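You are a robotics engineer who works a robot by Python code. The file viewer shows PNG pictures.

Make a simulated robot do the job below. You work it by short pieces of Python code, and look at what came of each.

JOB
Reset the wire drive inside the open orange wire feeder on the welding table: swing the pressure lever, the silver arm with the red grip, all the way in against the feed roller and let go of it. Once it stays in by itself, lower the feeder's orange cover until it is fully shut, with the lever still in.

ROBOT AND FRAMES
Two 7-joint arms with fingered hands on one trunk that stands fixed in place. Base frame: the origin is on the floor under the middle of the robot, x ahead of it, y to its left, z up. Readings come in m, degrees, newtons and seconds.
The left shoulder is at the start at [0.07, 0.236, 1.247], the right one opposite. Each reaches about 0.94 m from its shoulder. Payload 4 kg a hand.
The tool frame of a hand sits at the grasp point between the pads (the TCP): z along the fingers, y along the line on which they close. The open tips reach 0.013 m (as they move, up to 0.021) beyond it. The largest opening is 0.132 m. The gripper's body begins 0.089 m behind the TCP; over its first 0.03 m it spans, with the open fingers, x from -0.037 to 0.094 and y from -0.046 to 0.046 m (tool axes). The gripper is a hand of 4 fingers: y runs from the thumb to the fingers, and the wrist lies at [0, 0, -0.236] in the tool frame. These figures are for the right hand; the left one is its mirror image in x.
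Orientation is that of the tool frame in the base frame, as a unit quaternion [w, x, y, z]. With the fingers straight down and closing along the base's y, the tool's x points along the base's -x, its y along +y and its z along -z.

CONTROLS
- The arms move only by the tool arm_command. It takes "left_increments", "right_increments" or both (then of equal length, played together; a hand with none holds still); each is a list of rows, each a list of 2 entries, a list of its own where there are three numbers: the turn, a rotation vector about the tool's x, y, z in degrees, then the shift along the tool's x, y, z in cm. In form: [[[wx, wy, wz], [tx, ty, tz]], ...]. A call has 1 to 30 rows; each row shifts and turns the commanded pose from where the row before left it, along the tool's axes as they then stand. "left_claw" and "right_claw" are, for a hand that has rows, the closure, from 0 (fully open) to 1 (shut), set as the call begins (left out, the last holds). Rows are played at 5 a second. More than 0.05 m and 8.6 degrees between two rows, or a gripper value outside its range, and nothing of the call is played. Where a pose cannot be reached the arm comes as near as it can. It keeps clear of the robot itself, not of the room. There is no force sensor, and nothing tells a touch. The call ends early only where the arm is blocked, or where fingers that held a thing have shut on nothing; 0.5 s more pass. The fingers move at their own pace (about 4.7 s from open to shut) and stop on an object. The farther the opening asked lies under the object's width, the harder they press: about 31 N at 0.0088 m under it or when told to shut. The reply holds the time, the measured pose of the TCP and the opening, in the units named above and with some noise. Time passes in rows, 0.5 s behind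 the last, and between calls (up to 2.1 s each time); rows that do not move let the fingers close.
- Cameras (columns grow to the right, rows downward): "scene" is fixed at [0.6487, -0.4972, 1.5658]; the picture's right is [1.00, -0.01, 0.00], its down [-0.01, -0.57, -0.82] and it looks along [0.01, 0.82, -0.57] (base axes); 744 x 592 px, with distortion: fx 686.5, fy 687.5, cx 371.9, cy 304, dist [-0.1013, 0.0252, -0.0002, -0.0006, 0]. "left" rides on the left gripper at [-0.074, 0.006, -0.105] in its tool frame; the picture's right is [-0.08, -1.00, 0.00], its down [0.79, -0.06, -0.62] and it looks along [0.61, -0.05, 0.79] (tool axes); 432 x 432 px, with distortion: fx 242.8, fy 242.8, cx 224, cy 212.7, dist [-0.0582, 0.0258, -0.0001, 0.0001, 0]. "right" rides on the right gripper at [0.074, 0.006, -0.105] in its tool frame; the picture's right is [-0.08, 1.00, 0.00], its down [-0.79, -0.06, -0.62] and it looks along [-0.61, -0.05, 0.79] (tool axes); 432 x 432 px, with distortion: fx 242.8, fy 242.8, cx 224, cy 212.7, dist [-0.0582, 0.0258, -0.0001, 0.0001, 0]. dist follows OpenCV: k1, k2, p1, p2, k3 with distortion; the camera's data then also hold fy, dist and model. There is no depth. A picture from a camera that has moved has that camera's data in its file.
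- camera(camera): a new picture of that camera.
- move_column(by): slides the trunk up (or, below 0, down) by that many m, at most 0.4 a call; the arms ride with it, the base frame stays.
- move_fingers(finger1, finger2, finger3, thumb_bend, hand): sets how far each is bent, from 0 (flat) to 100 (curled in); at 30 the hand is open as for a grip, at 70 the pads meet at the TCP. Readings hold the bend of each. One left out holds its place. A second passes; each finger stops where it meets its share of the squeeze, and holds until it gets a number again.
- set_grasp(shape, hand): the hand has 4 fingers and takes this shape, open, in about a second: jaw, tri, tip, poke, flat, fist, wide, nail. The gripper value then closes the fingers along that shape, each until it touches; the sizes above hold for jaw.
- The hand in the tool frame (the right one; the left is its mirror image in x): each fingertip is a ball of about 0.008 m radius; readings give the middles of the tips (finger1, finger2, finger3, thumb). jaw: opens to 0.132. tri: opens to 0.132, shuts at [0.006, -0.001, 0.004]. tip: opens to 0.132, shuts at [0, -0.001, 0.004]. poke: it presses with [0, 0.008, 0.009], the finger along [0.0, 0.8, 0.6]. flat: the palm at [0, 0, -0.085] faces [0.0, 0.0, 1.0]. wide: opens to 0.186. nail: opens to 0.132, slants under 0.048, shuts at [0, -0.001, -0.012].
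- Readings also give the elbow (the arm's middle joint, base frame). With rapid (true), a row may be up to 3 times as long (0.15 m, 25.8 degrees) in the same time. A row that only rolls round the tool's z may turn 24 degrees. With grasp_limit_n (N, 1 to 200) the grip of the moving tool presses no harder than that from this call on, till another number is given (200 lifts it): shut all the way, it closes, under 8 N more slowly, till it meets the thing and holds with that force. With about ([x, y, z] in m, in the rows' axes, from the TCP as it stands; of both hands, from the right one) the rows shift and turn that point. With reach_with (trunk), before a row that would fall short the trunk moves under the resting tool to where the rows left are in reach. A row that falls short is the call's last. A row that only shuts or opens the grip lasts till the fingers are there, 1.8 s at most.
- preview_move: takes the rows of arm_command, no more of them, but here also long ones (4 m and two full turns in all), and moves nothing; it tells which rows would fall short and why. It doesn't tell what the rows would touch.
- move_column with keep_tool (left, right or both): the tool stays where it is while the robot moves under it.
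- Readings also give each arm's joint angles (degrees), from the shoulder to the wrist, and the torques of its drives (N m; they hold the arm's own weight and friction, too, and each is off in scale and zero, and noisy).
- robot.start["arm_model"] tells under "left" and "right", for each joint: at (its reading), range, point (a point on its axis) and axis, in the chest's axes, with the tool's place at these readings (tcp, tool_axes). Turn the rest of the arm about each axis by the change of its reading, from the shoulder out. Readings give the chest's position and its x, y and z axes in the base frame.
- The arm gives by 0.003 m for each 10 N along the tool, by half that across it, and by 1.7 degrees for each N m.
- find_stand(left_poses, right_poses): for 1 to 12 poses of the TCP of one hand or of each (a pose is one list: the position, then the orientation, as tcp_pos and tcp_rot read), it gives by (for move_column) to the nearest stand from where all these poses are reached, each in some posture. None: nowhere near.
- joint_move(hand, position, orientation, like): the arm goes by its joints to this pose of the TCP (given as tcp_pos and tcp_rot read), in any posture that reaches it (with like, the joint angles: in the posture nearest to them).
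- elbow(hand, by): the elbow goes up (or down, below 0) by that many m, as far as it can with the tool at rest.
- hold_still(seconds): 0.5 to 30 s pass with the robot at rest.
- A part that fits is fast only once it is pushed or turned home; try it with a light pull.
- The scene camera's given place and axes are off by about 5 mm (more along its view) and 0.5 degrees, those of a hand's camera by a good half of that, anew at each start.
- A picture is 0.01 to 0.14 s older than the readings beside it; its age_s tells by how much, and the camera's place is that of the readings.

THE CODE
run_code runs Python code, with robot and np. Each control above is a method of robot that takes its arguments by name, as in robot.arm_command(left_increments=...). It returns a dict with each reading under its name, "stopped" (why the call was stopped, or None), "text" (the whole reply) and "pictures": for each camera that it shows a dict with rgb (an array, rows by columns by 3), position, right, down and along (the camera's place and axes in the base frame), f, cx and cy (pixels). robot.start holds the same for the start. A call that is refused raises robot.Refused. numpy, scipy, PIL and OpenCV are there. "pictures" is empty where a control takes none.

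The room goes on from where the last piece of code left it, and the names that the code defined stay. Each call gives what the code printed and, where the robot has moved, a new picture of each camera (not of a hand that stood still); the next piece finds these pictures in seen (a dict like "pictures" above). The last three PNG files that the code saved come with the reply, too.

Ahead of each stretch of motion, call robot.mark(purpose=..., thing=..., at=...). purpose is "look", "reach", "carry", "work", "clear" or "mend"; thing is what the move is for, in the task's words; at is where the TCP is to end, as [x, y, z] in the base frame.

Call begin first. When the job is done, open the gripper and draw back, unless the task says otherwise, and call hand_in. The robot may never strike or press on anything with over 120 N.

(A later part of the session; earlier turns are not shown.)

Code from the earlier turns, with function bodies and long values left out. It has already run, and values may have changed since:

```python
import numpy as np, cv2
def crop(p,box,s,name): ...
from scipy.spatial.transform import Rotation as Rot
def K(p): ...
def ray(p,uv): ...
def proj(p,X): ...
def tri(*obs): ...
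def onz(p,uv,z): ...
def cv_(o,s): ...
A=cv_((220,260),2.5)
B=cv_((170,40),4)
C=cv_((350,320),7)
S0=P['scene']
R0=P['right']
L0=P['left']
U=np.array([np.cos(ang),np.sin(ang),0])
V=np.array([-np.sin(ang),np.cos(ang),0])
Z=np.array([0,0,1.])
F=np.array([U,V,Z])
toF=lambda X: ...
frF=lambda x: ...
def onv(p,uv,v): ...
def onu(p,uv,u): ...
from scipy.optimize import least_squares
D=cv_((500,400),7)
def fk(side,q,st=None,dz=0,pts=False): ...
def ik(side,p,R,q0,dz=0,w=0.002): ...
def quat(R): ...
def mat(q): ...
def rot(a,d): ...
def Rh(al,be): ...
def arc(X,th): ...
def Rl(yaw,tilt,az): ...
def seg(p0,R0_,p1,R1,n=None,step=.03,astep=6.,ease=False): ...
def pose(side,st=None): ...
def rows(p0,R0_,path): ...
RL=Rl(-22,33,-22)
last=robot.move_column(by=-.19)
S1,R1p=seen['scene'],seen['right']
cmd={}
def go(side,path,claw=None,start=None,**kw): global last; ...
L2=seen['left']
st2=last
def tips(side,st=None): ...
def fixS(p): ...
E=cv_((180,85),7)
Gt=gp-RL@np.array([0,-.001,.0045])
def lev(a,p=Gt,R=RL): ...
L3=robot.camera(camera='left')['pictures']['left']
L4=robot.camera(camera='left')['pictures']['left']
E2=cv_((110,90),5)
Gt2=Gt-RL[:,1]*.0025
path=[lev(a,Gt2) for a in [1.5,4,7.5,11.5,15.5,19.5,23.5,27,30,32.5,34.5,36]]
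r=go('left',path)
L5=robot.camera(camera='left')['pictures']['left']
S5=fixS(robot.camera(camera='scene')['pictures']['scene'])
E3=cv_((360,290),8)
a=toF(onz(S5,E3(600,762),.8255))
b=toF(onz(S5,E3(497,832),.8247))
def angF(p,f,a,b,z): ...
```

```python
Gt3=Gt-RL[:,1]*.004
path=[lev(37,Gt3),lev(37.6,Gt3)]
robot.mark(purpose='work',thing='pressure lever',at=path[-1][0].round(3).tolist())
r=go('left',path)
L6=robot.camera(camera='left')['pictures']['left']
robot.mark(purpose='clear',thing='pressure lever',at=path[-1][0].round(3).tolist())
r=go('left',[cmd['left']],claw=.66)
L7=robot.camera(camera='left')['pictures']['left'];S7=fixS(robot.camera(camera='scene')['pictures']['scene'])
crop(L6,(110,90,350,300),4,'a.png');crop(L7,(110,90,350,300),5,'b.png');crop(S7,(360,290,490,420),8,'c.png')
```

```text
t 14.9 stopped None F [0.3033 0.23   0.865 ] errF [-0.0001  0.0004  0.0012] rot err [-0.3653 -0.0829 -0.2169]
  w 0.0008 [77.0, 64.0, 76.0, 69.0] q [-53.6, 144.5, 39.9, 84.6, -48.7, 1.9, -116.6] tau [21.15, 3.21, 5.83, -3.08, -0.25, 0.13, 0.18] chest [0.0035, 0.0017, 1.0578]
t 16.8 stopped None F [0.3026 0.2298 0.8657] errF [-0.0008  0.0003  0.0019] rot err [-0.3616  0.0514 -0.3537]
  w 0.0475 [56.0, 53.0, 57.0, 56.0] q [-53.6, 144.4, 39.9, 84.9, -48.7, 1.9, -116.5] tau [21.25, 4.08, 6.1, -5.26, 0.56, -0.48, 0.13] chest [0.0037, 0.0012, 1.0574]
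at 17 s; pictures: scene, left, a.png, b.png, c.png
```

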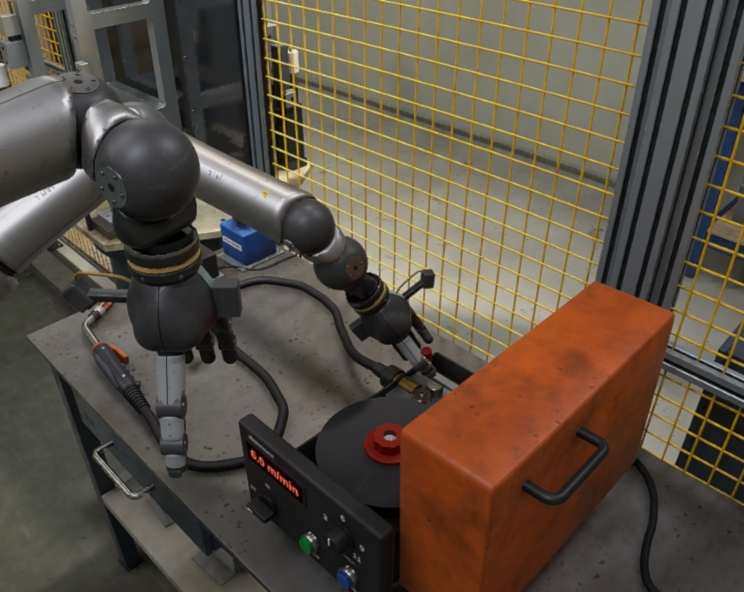

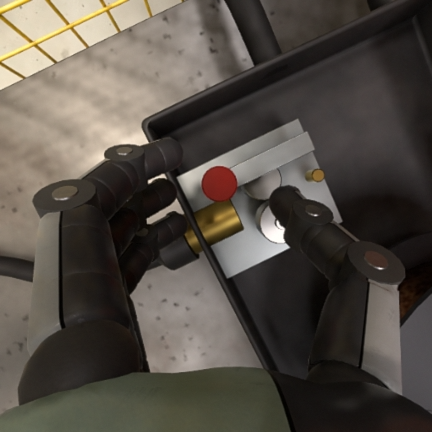

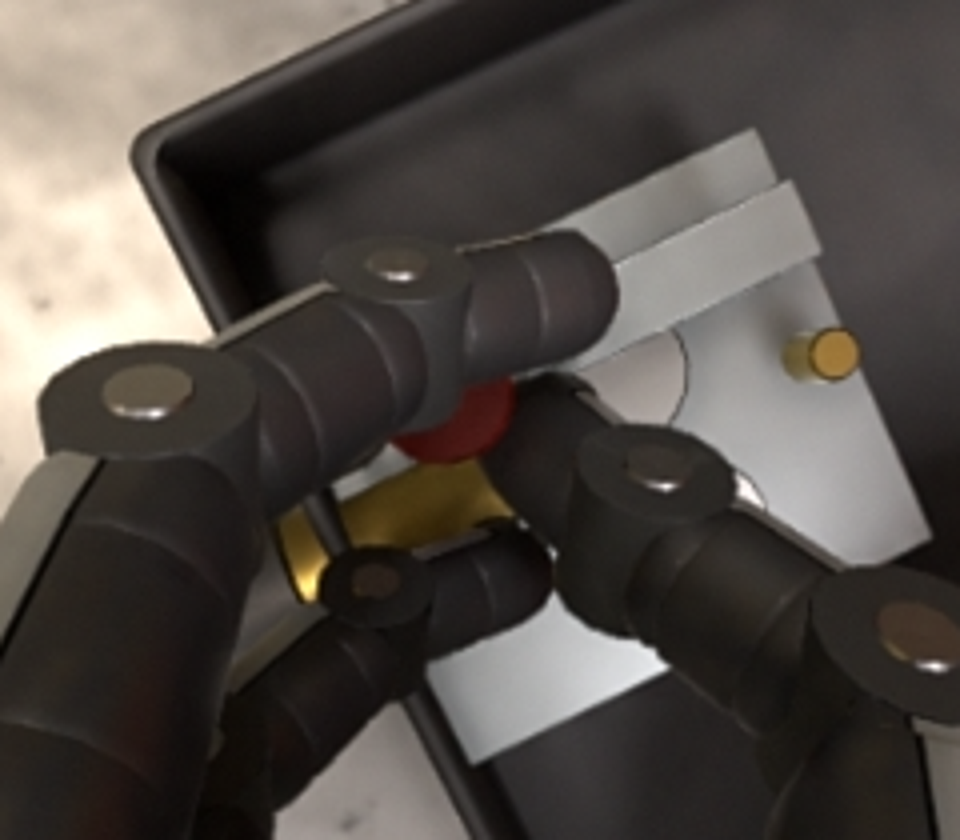

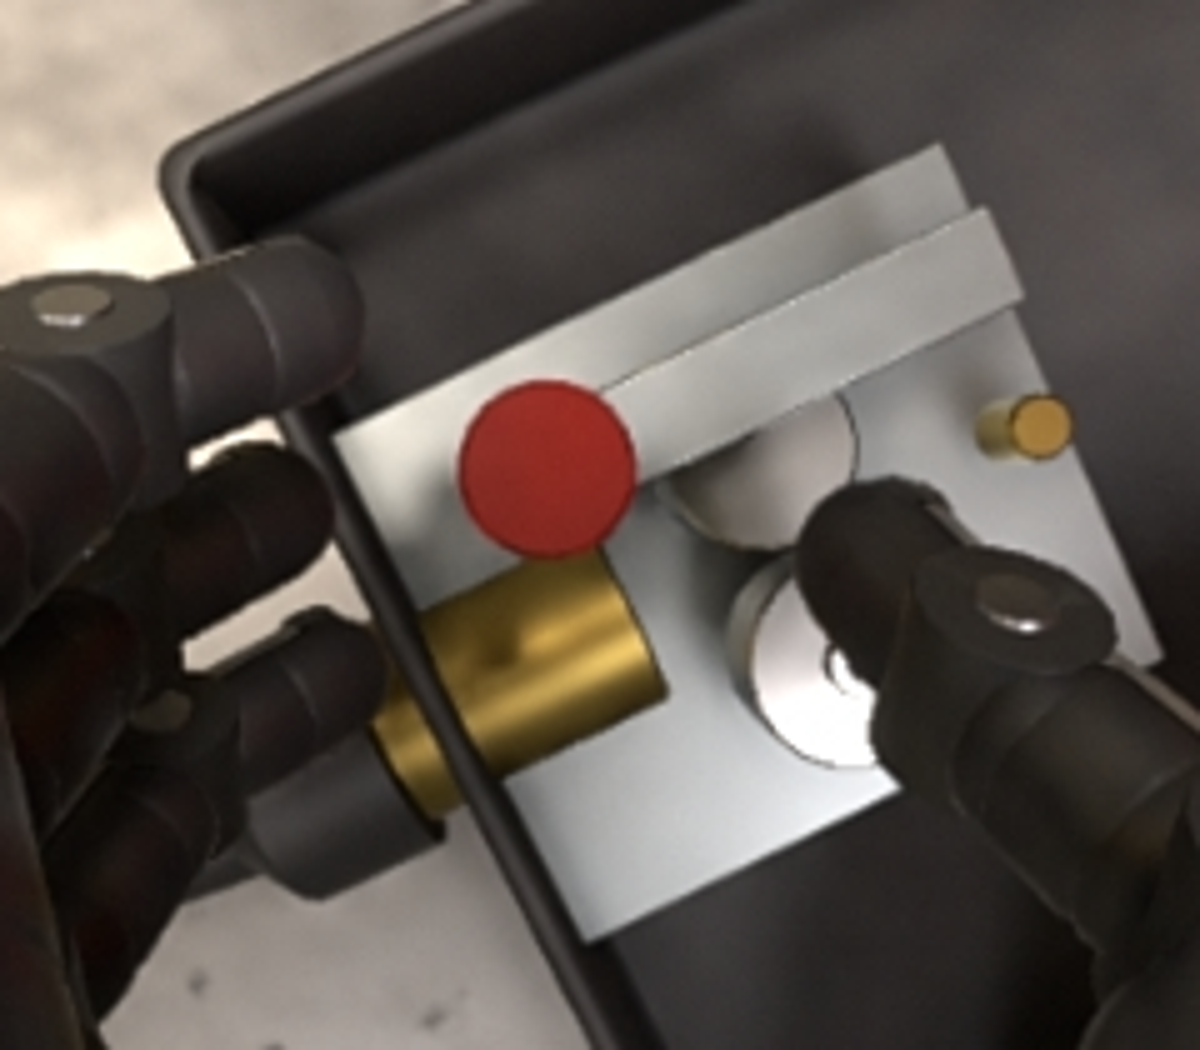

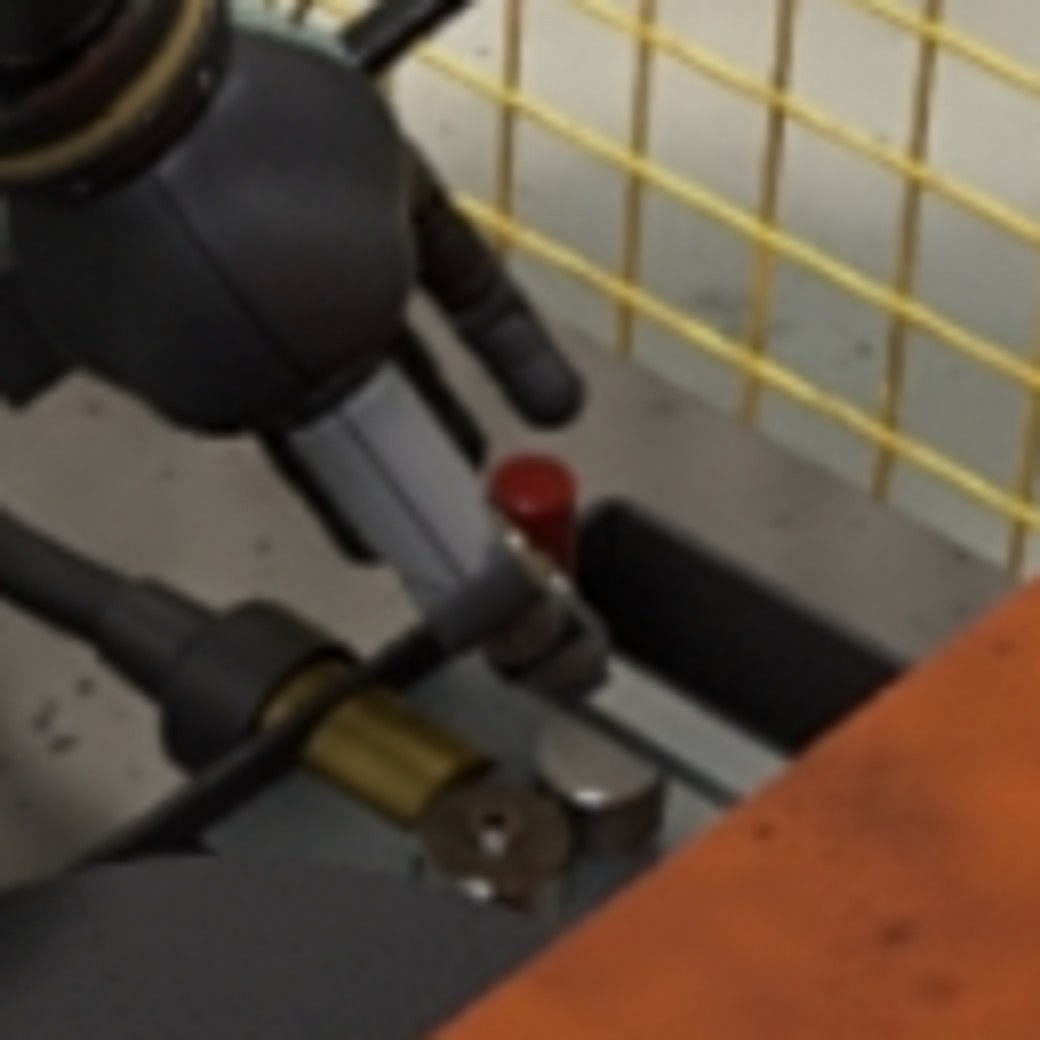

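```python
camL=dict(L0);pL,RL0=pose('left',robot.start)
camL['position']=RL0.T@(L0['position']-pL)
for k in ['right','down','along']: camL[k]=RL0.T@L0[k]
def onx(uv,x):
    o,d=ray(camL,uv);return (o+d*(x-o[0])/d[0])[1:]
print('f30',onx((58,152),-.0335),onx((38,197),-.0345),'t30',onx((377,214),-.0115),onx((386,262),-.0125))
print('f52',onx((112,151),-.0335),onx((54,194),-.0345),'t52',onx((324,211),-.0115),onx((384,263),-.0125))
print('f58',onx(E2(110,303),-.0335),onx((66,191),-.0345),'t58',onx(E2(985,598),-.0115),onx((371,258),-.0125))
print('f76',onx(E2(452,322),-.0335),onx(E2(140,487),-.0345),'t67',onx(E2(843,583),-.0115),onx(E2(1155,790),-.0125))
Sc=fixS(S0)
for n,a,b in [('cov1',A(458,425),B(240,712)),('cov2',A(680,575),B(95,838)),('cov3',A(1133,135),B(545,1095)),('panel a',A(75,387),B(597,160)),('panel b',A(432,668),B(222,537))]:
    X,e=tri((Sc,a),(R0,b));print(n,toF(X),e)
print((proj(Sc,tips('right',robot.start))+.5)*3.5)
crop(R1p,(160,60,380,360),4,'a.png')
crop(S7,(120,300,280,490),5,'b.png');print((proj(S7,tips('right'))+.5-[120,300])*5)
```

```text
f30 [ 0.0639 -0.0271] [ 0.0533 -0.0559] t30 [-0.0673 -0.0223] [-0.0547 -0.0521]
f52 [ 0.0458 -0.0236] [ 0.0501 -0.0541] t52 [-0.042  -0.0226] [-0.0536 -0.0526]
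f58 [ 0.0391 -0.0218] [ 0.0478 -0.0524] t58 [-0.0341 -0.0221] [-0.0498 -0.0505]
f76 [ 0.0135 -0.0212] [ 0.0293 -0.0482] t67 [-0.0214 -0.0212] [-0.0402 -0.046 ]
cov1 [-0.0013  0.001   1.0806] [0.0012, 0.0012]
cov2 [-0.0013 -0.1068  1.0805] [0.0016, 0.0016]
cov3 [ 0.3665 -0.1079  1.0844] [0.0027, 0.0027]
panel a [-0.0135  0.2554  0.9371] [0.0001, 0.0001]
panel b [-0.012   0.0021  0.9364] [0.0015, 0.0015]
[[545.3939 661.5875]
 [635.3087 660.0428]
 [721.8695 657.1105]
 [473.0092 976.3123]]
[[331.9011 277.3348]
 [441.5771 275.7945]
 [547.2608 273.8835]
 [285.8718 814.7092]]
at 17 s; pictures: a.png, b.png
```

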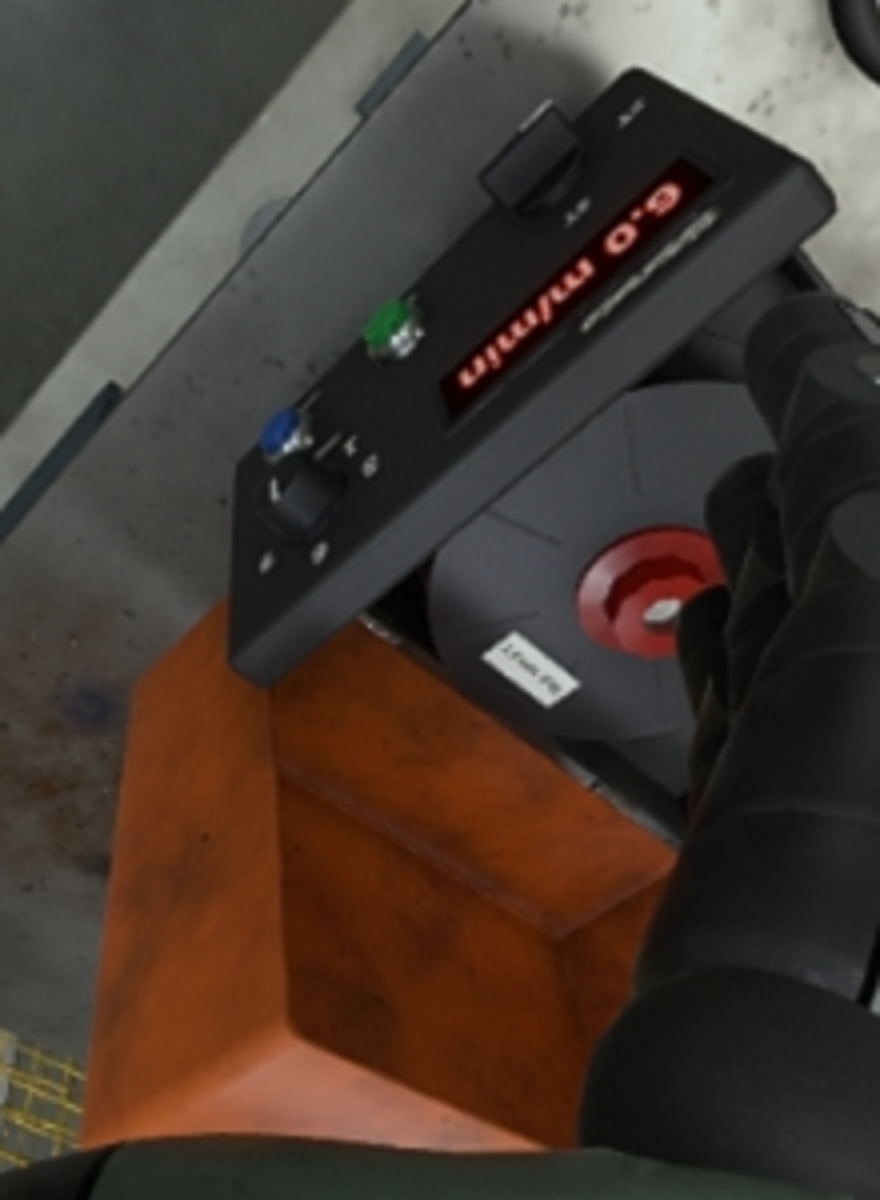

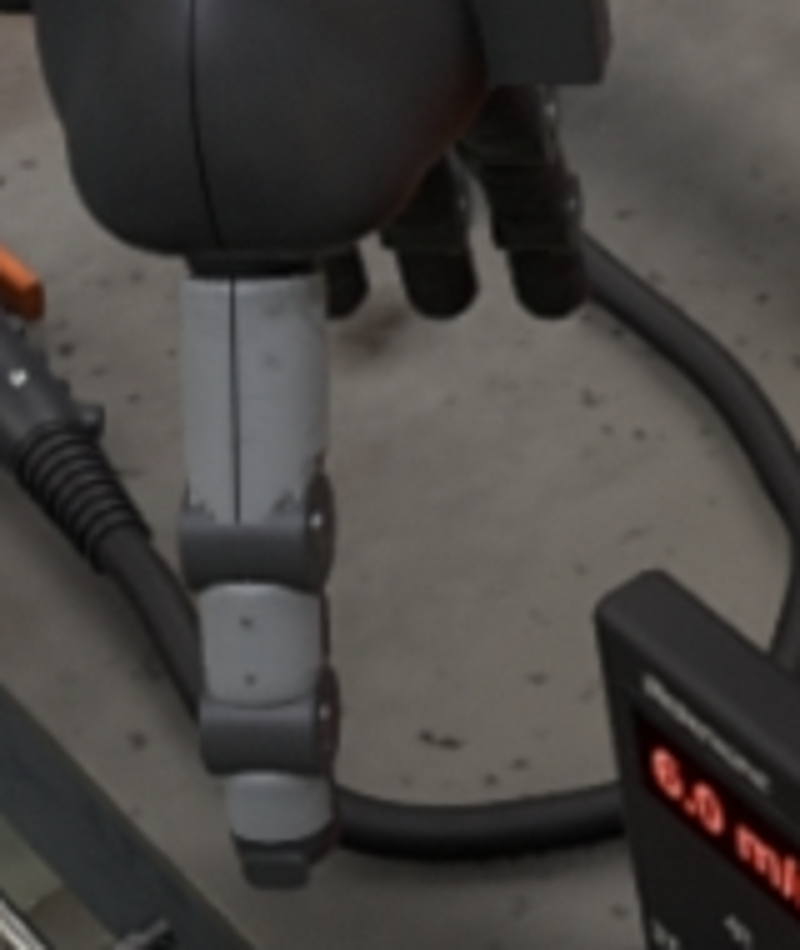

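```python
print('hinge2',toF(tri((R0,B(525,708)),(R1p,cv_((160,60),4)(598,790)))[0]))
print('feet',toF(onv(Sc,D(180,592),-.109)),toF(onv(Sc,D(557,218),-.109)))
FT={30:[(.033,-.095),(.0533,-.0559),(.0639,-.0271),(.074,.005)],52:[(.033,-.095),(.0501,-.0541),(.0458,-.0236),(.038,.005)],58:[(.033,-.095),(.0478,-.0524),(.0391,-.0218),(.028,.005)],67:[(.033,-.095),(.040,-.05),(.026,-.021),(.013,.005)],76:[(.033,-.095),(.0293,-.0482),(.0135,-.0212),(-.0045,.001)]}
def fing(b):
    ks=sorted(FT);a=np.array([FT[k] for k in ks]).reshape(len(ks),-1)
    return np.array([np.interp(b,ks,a[:,i]) for i in range(8)]).reshape(4,2)
def handpts(b):
    out={}
    for n,x,s,bb,rr in [('f1',.023,1,b[0],0),('f2',0,1,b[1],0),('f3',-.023,1,b[2],0),('th',0,-1,b[3],.0012)]:
        J=fing(bb);L=[]
        for i,r_ in enumerate([.0105,.0095,.0085]):
            for t in np.linspace(0,1,6):
                y,z=J[i]*(1-t)+J[i+1]*t;L.append([x,s*(y+rr),z,r_+rr])
        out[n]=np.array(L)
    out['body']=np.array([[x,y,z,.005] for x in(-.035,0,.035) for y in(-.041,0,.041) for z in(-.09,-.115,-.14,-.18,-.22)]+[[-.062,y,z,.002] for y in(-.025,.025) for z in(-.118,-.165)]+[[.08,0,-.11,.025]])
    return out
def boxd(X,lo,hi):
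    d=np.maximum(lo-X,X-hi);return np.linalg.norm(np.maximum(d,0),axis=1)+np.minimum(d.max(1),0)
H=frF([0,-.002,.821])
def clear(p,R,b,th=0):
    o={}
    for n,a in handpts(b).items():
        X=p+a[:,:3]@R.T
        Xc=toF(H+(X-H)@rot(U,th).T)
        d=np.minimum(boxd(Xc,np.array([-.003,-.109,.82]),np.array([.372,.001,1.083])),boxd(toF(X),np.array([-.035,-.002,.75]),np.array([0,.26,.939])))
        o[n]=round(float((d-a[:,3]).min()),4)
    return o
BAR=np.array([.088,-.143,1.036])
for al in [0,15,25,35,45]:
    R=Rh(al,20);p=frF(BAR)-R@[0,.001,.003]
    print(al,clear(p,R,[58]*4),clear(p,R,[77,66,77,68]),clear(arc(p,90),rot(U,-90)@R,[58]*4,90))
RG=Rh(28,20);PG=frF(BAR)-RG@[0,.001,.003]
PRE=PG-.085*RG[:,2]-.008*V
q0=np.array(last['right_joint angles'])
qg,e,er=ik('right',PG,RG,[100,18,-120,35,25,50,-80]);print(qg,e)
qp,e,er=ik('right',PRE,RG,qg);print(qp,e,toF(PRE))
for s in np.linspace(0,1,9):
    p,R=fk('right',q0+(qp-q0)*s);print(round(s,2),toF(p),R[:,2]@F.T,R[:,0]@F.T,min(clear(p,R,[45]*4).values()))
```

```text
hinge2 [ 0.3743 -0.0413  0.7353]
feet [ 0.0594 -0.109   1.04  ] [ 0.1604 -0.109   1.04  ]
0 {'f1': 0.0464, 'f2': 0.0248, 'f3': 0.0032, 'th': 0.0236, 'body': 0.029} {'f1': 0.0478, 'f2': 0.0248, 'f3': 0.0046, 'th': 0.0238, 'body': 0.029} {'f1': 0.0464, 'f2': 0.0248, 'f3': 0.0032, 'th': 0.0236, 'body': 0.0114}
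15 {'f1': 0.0527, 'f2': 0.0318, 'f3': 0.011, 'th': 0.0158, 'body': 0.0186} {'f1': 0.0456, 'f2': 0.0284, 'f3': 0.0039, 'th': 0.0204, 'body': 0.0186} {'f1': 0.0527, 'f2': 0.0318, 'f3': 0.011, 'th': 0.0158, 'body': 0.0061}
25 {'f1': 0.0559, 'f2': 0.0363, 'f3': 0.0167, 'th': 0.0109, 'body': 0.0124} {'f1': 0.0434, 'f2': 0.0307, 'f3': 0.0042, 'th': 0.0182, 'body': 0.0124} {'f1': 0.0559, 'f2': 0.0363, 'f3': 0.0167, 'th': 0.0109, 'body': -0.0007}
35 {'f1': 0.0581, 'f2': 0.0404, 'f3': 0.0227, 'th': 0.0064, 'body': 0.0073} {'f1': 0.0406, 'f2': 0.0328, 'f3': 0.0052, 'th': 0.0136, 'body': 0.0073} {'f1': 0.0581, 'f2': 0.0404, 'f3': 0.0227, 'th': 0.0064, 'body': -0.007}
45 {'f1': 0.0594, 'f2': 0.0441, 'f3': 0.0288, 'th': 0.0001, 'body': 0.0041} {'f1': 0.0374, 'f2': 0.0347, 'f3': 0.0068, 'th': 0.0061, 'body': 0.0041} {'f1': 0.0594, 'f2': 0.0441, 'f3': 0.0288, 'th': 0.0001, 'body': -0.0125}
[ 101.7995   23.1469 -125.5568   44.793    27.6699   39.4677  -85.9877] 1.3609243435053875e-07
[ 107.6626   34.4939 -129.9532   55.4942   30.3769   41.292   -86.4769] 7.096033392862896e-07 [ 0.0053 -0.1771  1.051 ]
0.0 [-0.1447  0.1441  1.1212] [ 0.0009 -0.0017 -1.    ] [-0.711   0.7032 -0.0019] 0.1781
0.12 [-0.0992  0.1097  1.1055] [ 0.1179  0.0823 -0.9896] [-0.9506  0.2975 -0.0885] 0.1168
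0.25 [-0.055   0.0766  1.0911] [ 0.2518  0.1701 -0.9527] [-0.9529 -0.1284 -0.2747] 0.0404
0.38 [-0.0154  0.0425  1.0796] [ 0.3946  0.2521 -0.8836] [-0.7416 -0.4804 -0.4683] -0.0113
0.5 [0.0162 0.0053 1.0714] [ 0.5378  0.3173 -0.7811] [-0.3964 -0.7225 -0.5664] -0.0119
0.62 [ 0.0365 -0.0363  1.0658] [ 0.6719  0.3567 -0.6491] [-0.0275 -0.8638 -0.5031] -0.0148
0.75 [ 0.0427 -0.0821  1.0615] [ 0.7881  0.3656 -0.4952] [ 0.2579 -0.9266 -0.2737] -0.0305
0.88 [ 0.0326 -0.1302  1.0569] [ 0.879   0.3451 -0.3291] [ 0.387  -0.9195  0.0695] -0.0009
1.0 [ 0.0053 -0.1771  1.051 ] [ 0.9397  0.302  -0.1606] [ 0.342  -0.8297  0.4412] 0.0347
at 17 s; pictures: none, as the robot has not moved
```

```python
BAR=np.array([.084,-.144,1.040])
RG=Rh(18,20);PG=frF(BAR)-RG@[0,.001,.003]
PRE=PG-.075*RG[:,2]-.010*V
qp,e,er=ik('right',PRE,RG,qg)
p0,Rr=pose('right')
def bez(Ps,s):
    Ps=[np.array(x,float) for x in Ps]
    while len(Ps)>1: Ps=[a*(1-s)+b*s for a,b in zip(Ps[:-1],Ps[1:])]
    return Ps[0]
Rmid=fk('right',(q0+qp)/2)[1]
rv=Rot.from_matrix(RG@Rr.T).as_rotvec();rm=Rot.from_matrix(Rmid@Rr.T).as_rotvec()
if rv@rm<0: rv=rv*(1-2*np.pi/np.linalg.norm(rv))
print(np.degrees(rv),np.degrees(np.linalg.norm(rv)),np.degrees(rm))
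def prof(n,ramp=3):
    w=np.minimum(1,np.minimum(np.arange(1,n+1),np.arange(n,0,-1))/ramp);return np.cumsum(w)/w.sum()
N=25
CP=[p0,frF([-.15,-.05,1.11]),PRE-.11*RG[:,2]-.015*V,PRE]
pathR=[(bez(CP,s),Rot.from_rotvec(rv*s).as_matrix()@Rr) for s in prof(N)]
q=q0
for i,(p,R) in enumerate(pathR):
    q,e,er=ik('right',p,R,q)
    if i%2==0:
        ps=fk('right',q,pts=True)[2];print(i,toF(p),min(clear(p,R,[35]*4).values()),q.round(0),round(e,4),'elbow',toF(ps[3]),'wrist',toF(ps[5]))
def closing(th,PGx=None,RGx=None,pitch=15):
    PGx=PG if PGx is None else PGx;RGx=RG if RGx is None else RGx
    c=PGx+RGx@[0,.001,.003]
    R=rot(U,-th)@RGx@rot([0,1,0],-pitch*np.clip((th-8)/62,0,1))
    return arc(c,th)-R@[0,.001,.003],R
print(closing(90)[1][:,2]@F.T,clear(*closing(90),[52]*4,90))
full=pathR[1::2]+[pathR[-1]]+seg(PRE,RG,PG,RG,2)+[closing(t) for t in range(9,91,9)]
print(robot.preview_move(right_increments=rows(p0,Rr,full))['text'])
pl,Rl0=pose('left')
LP=[pl,pl-.09*Rl0[:,2],frF([.25,.30,.975]),frF([.24,.41,.975])]
pathL=[(bez(LP,s),Rl0) for s in prof(14)];pathL+=[pathL[-1]]*(N-14)
print(robot.preview_move(left_increments=rows(pl,Rl0,pathL),right_increments=rows(p0,Rr,pathR))['text'])
```

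```text
[ -42.7443 -107.6239  128.5797] 173.03967145286953 [ 24.3036 -39.6957  92.7353]
0 [-0.1412  0.1354  1.1196] 0.1725 [ 155.   -3. -127.   74.  -82.   70.   57.] 0.0 elbow [-0.4424  0.192   1.3618] wrist [-0.1438  0.142   1.3559]
2 [-0.1418  0.0937  1.1166] 0.1514 [ 155.    3. -126.   81.  -76.   58.   54.] 0.0 elbow [-0.4686  0.1705  1.3666] wrist [-0.1617  0.1301  1.3494]
4 [-0.1397  0.0451  1.1117] 0.1225 [ 156.    9. -126.   89.  -69.   45.   49.] 0.0 elbow [-0.5007  0.1461  1.3681] wrist [-0.186   0.1118  1.3337]
6 [-0.1348 -0.0012  1.1056] 0.1 [ 157.   16. -128.   97.  -62.   32.   42.] 0.0 elbow [-0.5318  0.1215  1.3641] wrist [-0.2116  0.088   1.3106]
8 [-0.1271 -0.0442  1.0986] 0.0887 [ 157.   22. -132.  103.  -54.   18.   31.] 0.0 elbow [-0.5607  0.095   1.3535] wrist [-0.2365  0.058   1.2816]
10 [-0.1168 -0.0833  1.0911] 0.087 [ 156.   29. -136.  107.  -44.    6.   17.] 0.0 elbow [-0.5868  0.0658  1.3349] wrist [-0.2586  0.0218  1.2483]
12 [-0.1038 -0.1174  1.0833] 0.083 [ 153.   35. -141.  108.  -32.   -3.   -1.] 0.0 elbow [-0.6086  0.0352  1.308 ] wrist [-0.2757 -0.0199  1.213 ]
14 [-0.0883 -0.1457  1.0755] 0.0749 [ 148.   41. -144.  106.  -17.   -5.  -22.] 0.0 elbow [-0.6216  0.0072  1.2761] wrist [-0.2859 -0.0657  1.1777]
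16 [-0.0703 -0.1674  1.0681] 0.0642 [ 141.   44. -146.  100.   -2.   -1.  -41.] 0.0 elbow [-0.6197 -0.0166  1.2432] wrist [-0.2874 -0.1137  1.1447]
18 [-0.05   -0.1817  1.0613] 0.059 [ 132.   44. -146.   90.   13.    8.  -55.] 0.0 elbow [-0.5998 -0.0344  1.2139] wrist [-0.2791 -0.1612  1.116 ]
20 [-0.0273 -0.1876  1.0555] 0.0581 [ 122.   41. -144.   77.   26.   19.  -64.] 0.0 elbow [-0.5641 -0.0473  1.1826] wrist [-0.26   -0.2049  1.0935]
22 [-0.0025 -0.1844  1.0509] 0.0575 [ 111.   35. -138.   60.   37.   33.  -68.] 0.0 elbow [-0.5159 -0.0535  1.1398] wrist [-0.2302 -0.2416  1.0785]
24 [ 0.0107 -0.1791  1.0492] 0.0464 [ 104.   31. -132.   48.   41.   42.  -69.] 0.0 elbow [-0.4859 -0.0513  1.1107] wrist [-0.2114 -0.2561  1.0742]
[ 0.8192 -0.1772 -0.5455] {'f1': 0.0548, 'f2': 0.0368, 'f3': 0.0189, 'th': 0.0118, 'body': 0.0298}
every row is in reach
right fingertips at the last pose, as now bent (base frame): [[0.648, 0.158, 1.002], [0.643, 0.145, 0.984], [0.637, 0.131, 0.966], [0.543, 0.245, 0.939]]
every row is in reach
left fingertips at the last pose, as now bent (base frame): [[0.58, 0.477, 0.982], [0.56, 0.475, 0.97], [0.543, 0.464, 0.957], [0.578, 0.41, 0.971]]
right fingertips at the last pose, as now bent (base frame): [[0.856, -0.161, 0.984], [0.836, -0.152, 0.977], [0.816, -0.143, 0.971], [0.804, -0.121, 1.119]]
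at 17 s; pictures: scene
```

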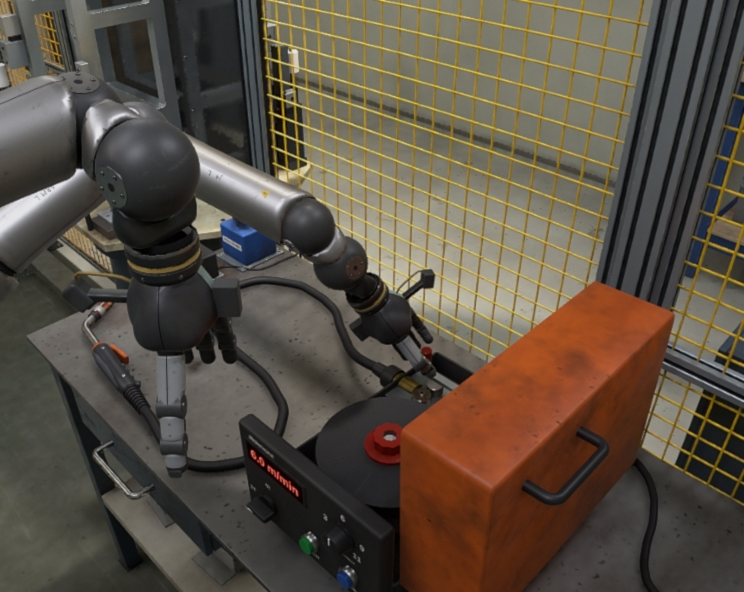

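```python
robot.mark(purpose='clear',thing='pressure lever',at=LP[-1].round(3).tolist())
r=go('left',[(bez(LP,s),Rl0) for s in prof(11)],claw=0.,start=(pl,Rl0),grasp_limit_n=200)
robot.mark(purpose='reach',thing="handle of the feeder's orange cover",at=PG.round(3).tolist())
r=go('right',pathR,claw=.62,start=(p0,Rr))
R8=robot.camera(camera='right')['pictures']['right'];S8=fixS(robot.camera(camera='scene')['pictures']['scene']);L8=robot.camera(camera='left')['pictures']['left'];st8=last
crop(R8,(100,60,340,300),5,'a.png');crop(S8,(400,392,640,592),5,'b.png')
print((proj(S8,tips('right'))+.5-[400,392])*5)
```

```text
t 19.4 stopped None F [0.2384 0.4098 0.973 ] errF [-0.0016 -0.0002 -0.002 ] rot err [-0.1756  0.132  -0.0649]
  w 0.1318 [30.0, 30.0, 30.0, 30.0] q [-18.5, 118.0, 33.9, 112.8, -70.1, 2.4, -123.5] tau [11.47, 11.7, 7.15, -4.22, 0.58, -0.41, 0.2] chest [0.0021, 0.0016, 1.0568]
t 25.4 stopped None F [ 0.0096 -0.179   1.0485] errF [-0.0011  0.0001 -0.0007] rot err [-0.0147  0.0266 -0.0891]
  w 0.0509 [55.0, 55.0, 55.0, 55.0] q [101.7, 36.7, -116.8, 55.2, 21.7, 44.8, -86.4] tau [23.08, -0.85, 8.54, -2.75, 1.51, -0.28, 0.15] chest [0.0042, -0.0003, 1.0564]
[[952.514  936.1641]
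 [823.4171 924.2377]
 [699.1814 901.8658]
 [784.966  635.3188]]
at 25 s; pictures: scene, right, left, a.png, b.png
```

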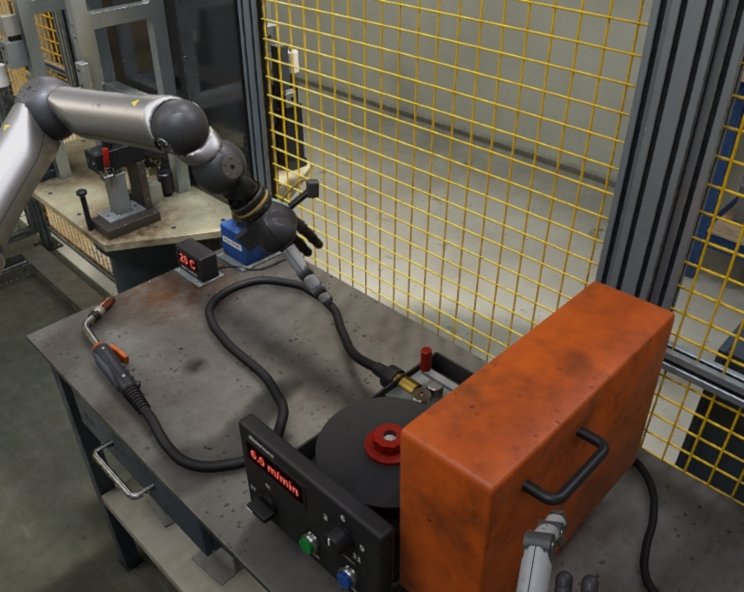

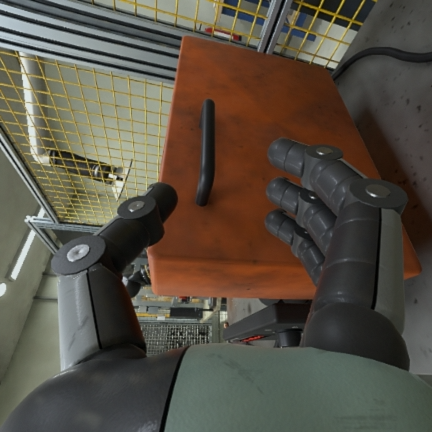

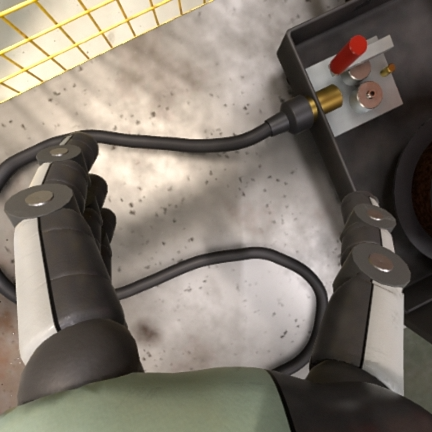

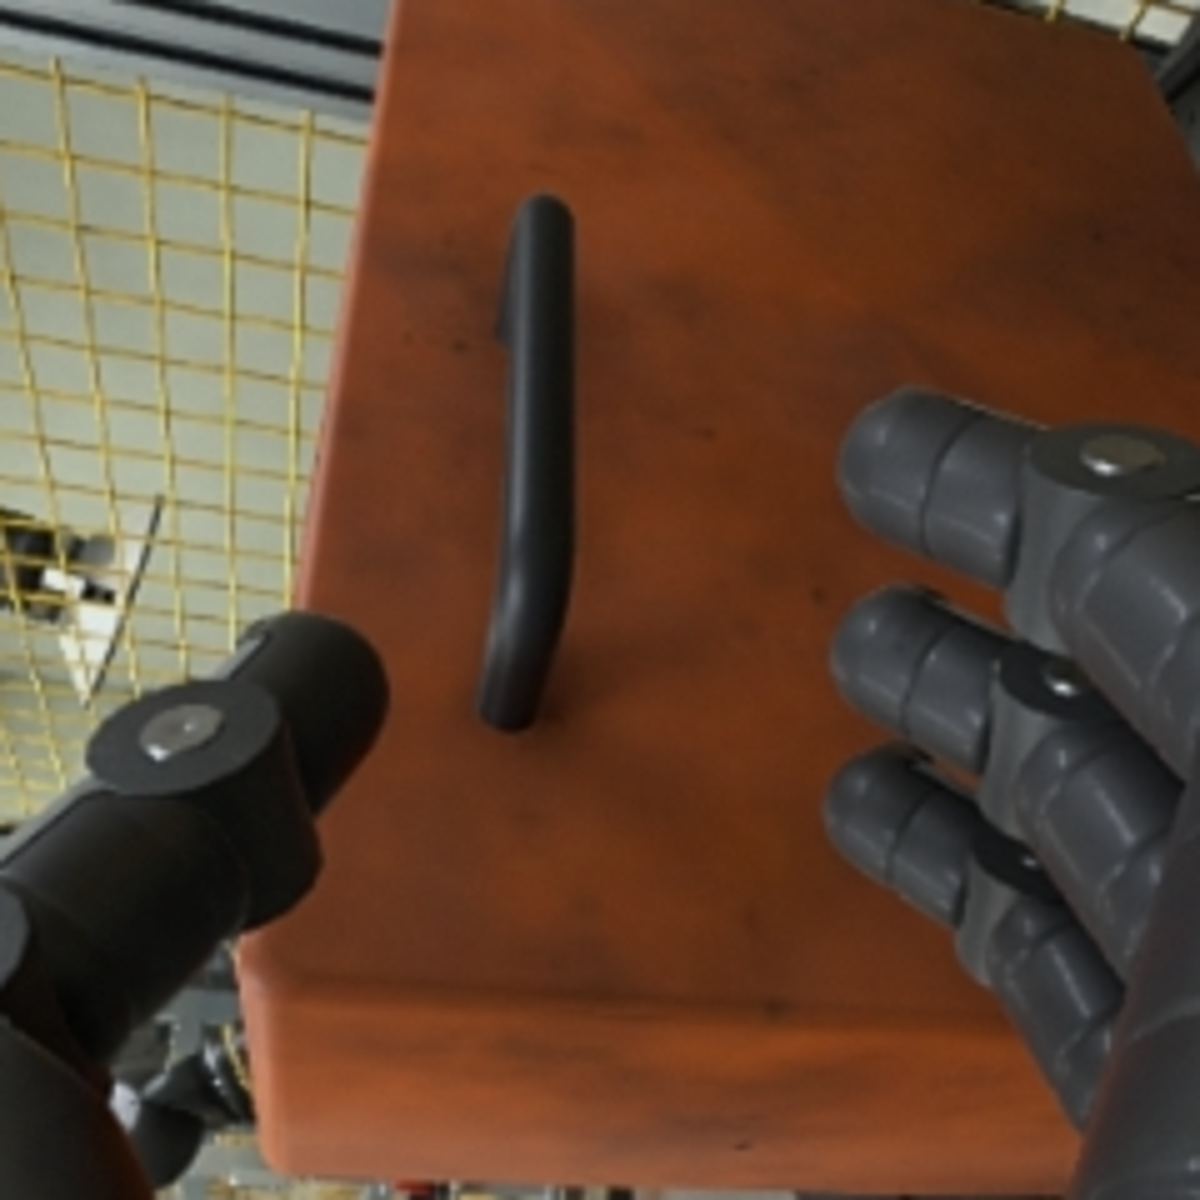

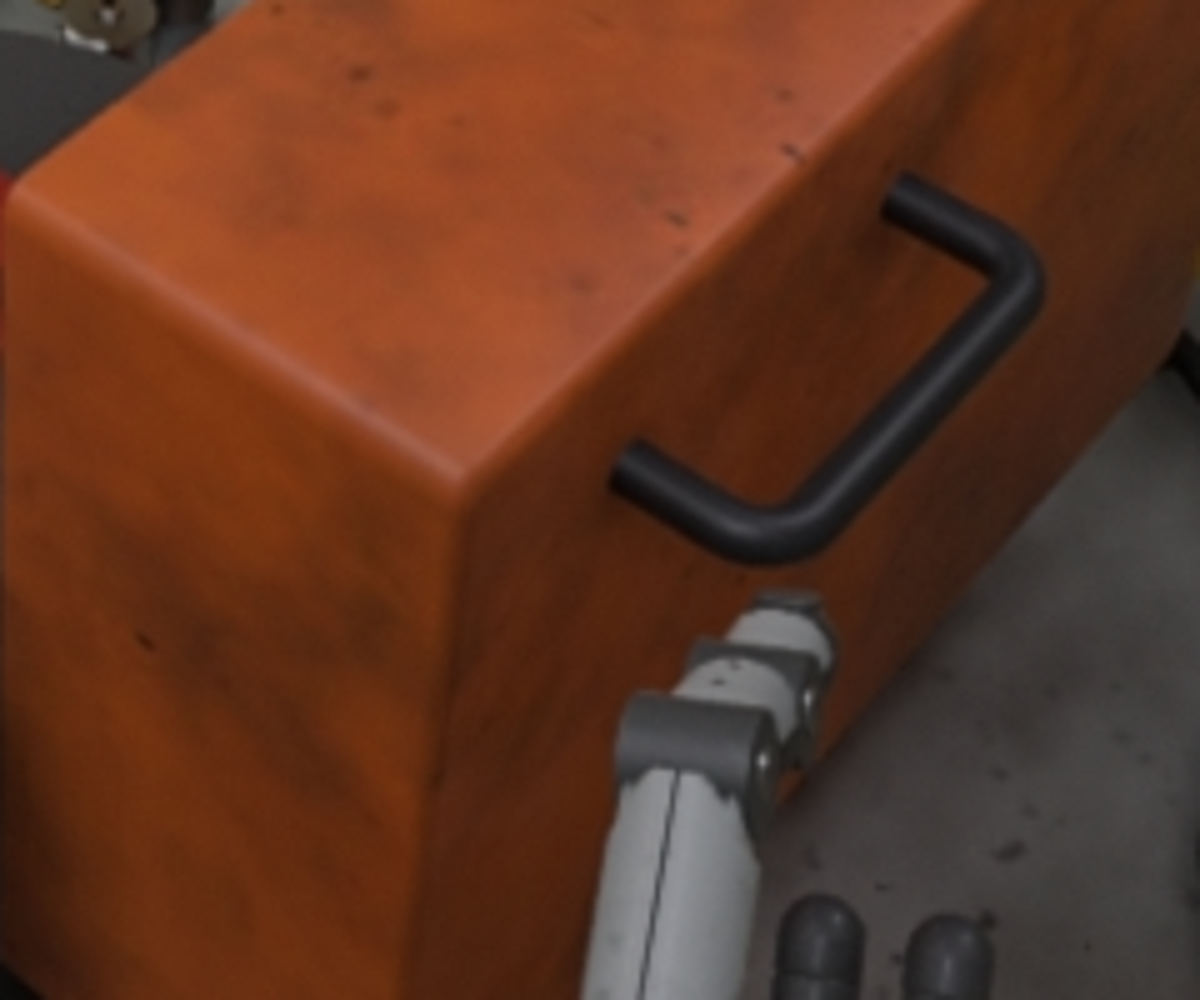

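```python
obs=[]
f=cv_((0,0),3.5);T=tips('right',robot.start)
obs+=[(T[i],f(*x)) for i,x in enumerate([(543,662),(632,662),(720,660)])]
f=cv_((120,300),5);T=tips('right',st2)
obs+=[(T[i],f(*x)) for i,x in [(1,(438,281)),(2,(548,280)),(3,(280,822))]]
f=cv_((340,180),5);T=tips('left',st2)
obs+=[(T[i],f(*x)) for i,x in enumerate([(503,499),(440,520),(383,539),(366,648)])]
G8=cv_((400,392),5);T=tips('right',st8)
obs+=[(T[i],G8(*x)) for i,x in [(0,(949,957)),(1,(821,940)),(3,(783,655))]]
def adj(p,x):
    p=dict(p);p['cx']=371.9;p['cy']=304.;R=Rot.from_rotvec(x[3:]).as_matrix()
    p['position']=S0['position']+x[:3]
    for k in ['right','down','along']: p[k]=R@S0[k]
    return p
Xs=np.array([o[0] for o in obs]);us=np.array([o[1] for o in obs])
rr=least_squares(lambda x:np.r_[(proj(adj(S0,x),Xs)-us).ravel()/.8,x[:3]/.005,x[3:]/.008],np.zeros(6))
xs=rr.x;print(xs,rr.fun.round(1))
fixS=lambda p:adj(p,xs)
Sc=fixS(S0);H8=cv_((100,60),5)
for n,a,b in [('foot1',G8(628,466),H8(506,708)),('foot2',G8(897,197),H8(522,328)),('cov2',G8(458,490),H8(258,985)),('cov1',G8(14,192),H8(275,1165)),('cov3',A(1133,135),(184,37))]:
    X,e=tri((Sc,a),(R8,b));print(n,toF(X),e)
for z in [1.034,1.037,1.040,1.043]:
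    Xa=onz(Sc,G8(835,497),z);Xb=onz(Sc,G8(995,320),z)
    print(z,toF(Xa),toF(Xb),(proj(R8,[Xa,Xb])+.5-[100,60])*5)
print('bottom corners',toF(onv(R8,(421,272),-.108)),toF(onv(R8,(327,69),-.108)))
for n,a,b in [('corner',C(610,232),E(45,605))]:
    X,e=tri((Sc,a),(L2,b),(L8,(288,31)));print(n,toF(X),e)
print('cov1',toF(tri((Sc,G8(14,192)),(R8,H8(275,1165)),(R0,B(240,712)))[0]),'cov4',toF(onz(Sc,A(942,55),1.081)))
print('hinges',toF(onz(R0,B(308,533),.82)),toF(onz(R0,B(525,708),.82)))
```

```text
[-0.      0.0044  0.0014 -0.003  -0.0017  0.0045] [-0.1  0.4  0.3 -0.1 -0.  -0.3  0.2 -0.2 -0.8 -0.3  0.2  0.5 -0.1  0.3  0.3  0.6  0.7 -0.1 -0.7 -0.2  0.2 -0.5 -0.2  0.5  0.1 -0.4 -0.   0.9  0.3
 -0.4 -0.2  0.6]
foot1 [ 0.0524 -0.112   1.0516] [0.0002, 0.0002]
foot2 [ 0.1527 -0.1111  1.0505] [0.0, 0.0]
cov2 [ 0.0009 -0.1067  1.0855] [0.001, 0.001]
cov1 [0.0014 0.0014 1.083 ] [0.001, 0.001]
cov3 [ 0.3717 -0.1035  1.0858] [0.0013, 0.0013]
1.034 [ 0.0886 -0.1395  1.034 ] [ 0.1524 -0.1385  1.034 ] [[639.9237 454.5053]
 [627.8133 234.0265]]
1.037 [ 0.0861 -0.1404  1.037 ] [ 0.1495 -0.1395  1.037 ] [[624.6233 458.0088]
 [614.7314 235.4855]]
1.04 [ 0.0836 -0.1414  1.04  ] [ 0.1466 -0.1405  1.04  ] [[608.8965 461.616 ]
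 [601.3172 236.9878]]
1.043 [ 0.0811 -0.1424  1.043 ] [ 0.1437 -0.1414  1.043 ] [[592.726  465.331 ]
 [587.5582 238.5356]]
bottom corners [ 0.0021 -0.108   0.834 ] [ 0.3793 -0.108   0.8284]
corner [0.3734 0.2564 0.8189] [0.0011, 0.0019, 0.0018]
cov1 [-0.0001  0.0012  1.0823] cov4 [0.3757 0.0025 1.081 ]
hinges [ 0.0718 -0.0041  0.82  ] [ 0.3103 -0.0025  0.82  ]
at 25 s; pictures: none, as the robot has not moved
```

```python
barW=frF([.078,-.1452,1.0513]);print(toF(onz(Sc,G8(835,497),1.0513)))
ang=np.radians(45.0)
U=np.array([np.cos(ang),np.sin(ang),0]);V=np.array([-np.sin(ang),np.cos(ang),0]);F=np.array([U,V,Z])
H=frF([0,-.0025,.824])
RG=Rh(18,20.5);PG=barW-RG@[0,.002,.004]
p0,Rr=pose('right')
CP=[p0,PG-.03*RG[:,2],PG]
rv=Rot.from_matrix(RG@Rr.T).as_rotvec()
path=[(bez(CP,s),Rot.from_rotvec(rv*s).as_matrix()@Rr) for s in prof(6,2)]
t=robot.preview_move(right_increments=rows(p0,Rr,path+[closing(t) for t in range(5,91,5)]))['text'];print(t)
if t.startswith('every'):
    robot.mark(purpose='reach',thing="handle of the feeder's orange cover",at=PG.round(3).tolist())
    r=go('right',path,claw=.74,start=(p0,Rr))
    R9=robot.camera(camera='right')['pictures']['right'];S9=fixS(robot.camera(camera='scene')['pictures']['scene'])
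    crop(R9,(100,60,340,300),5,'a.png');crop(S9,(440,392,680,592),5,'b.png')
    print(toF(tips('right')),toF(barW),(proj(R9,[barW])+.5-[100,60])*5)
```

```text
[ 0.0741 -0.1451  1.0513]
every row is in reach
right fingertips at the last pose, as now bent (base frame): [[0.608, 0.186, 0.995], [0.602, 0.173, 0.977], [0.597, 0.159, 0.959], [0.556, 0.218, 0.957]]
t 27.1 stopped None F [ 0.0727 -0.1467  1.0542] errF [-0.0005 -0.0002  0.0006] rot err [-0.0591  0.121   0.1709]
  w 0.0329 [59.0, 59.0, 59.0, 60.0] q [99.6, 27.1, -114.1, 47.4, 19.6, 44.2, -85.7] tau [24.0, -0.59, 8.18, -2.98, 1.52, -0.35, 0.16] chest [0.0045, -0.0001, 1.0564]
[[ 0.0864 -0.1747  1.0367]
 [ 0.079  -0.1518  1.0295]
 [ 0.0693 -0.1326  1.0218]
 [ 0.0754 -0.1382  1.0779]] [ 0.077  -0.1457  1.0513] [[649.9964 668.8513]]
at 27 s; pictures: scene, right, a.png, b.png
```

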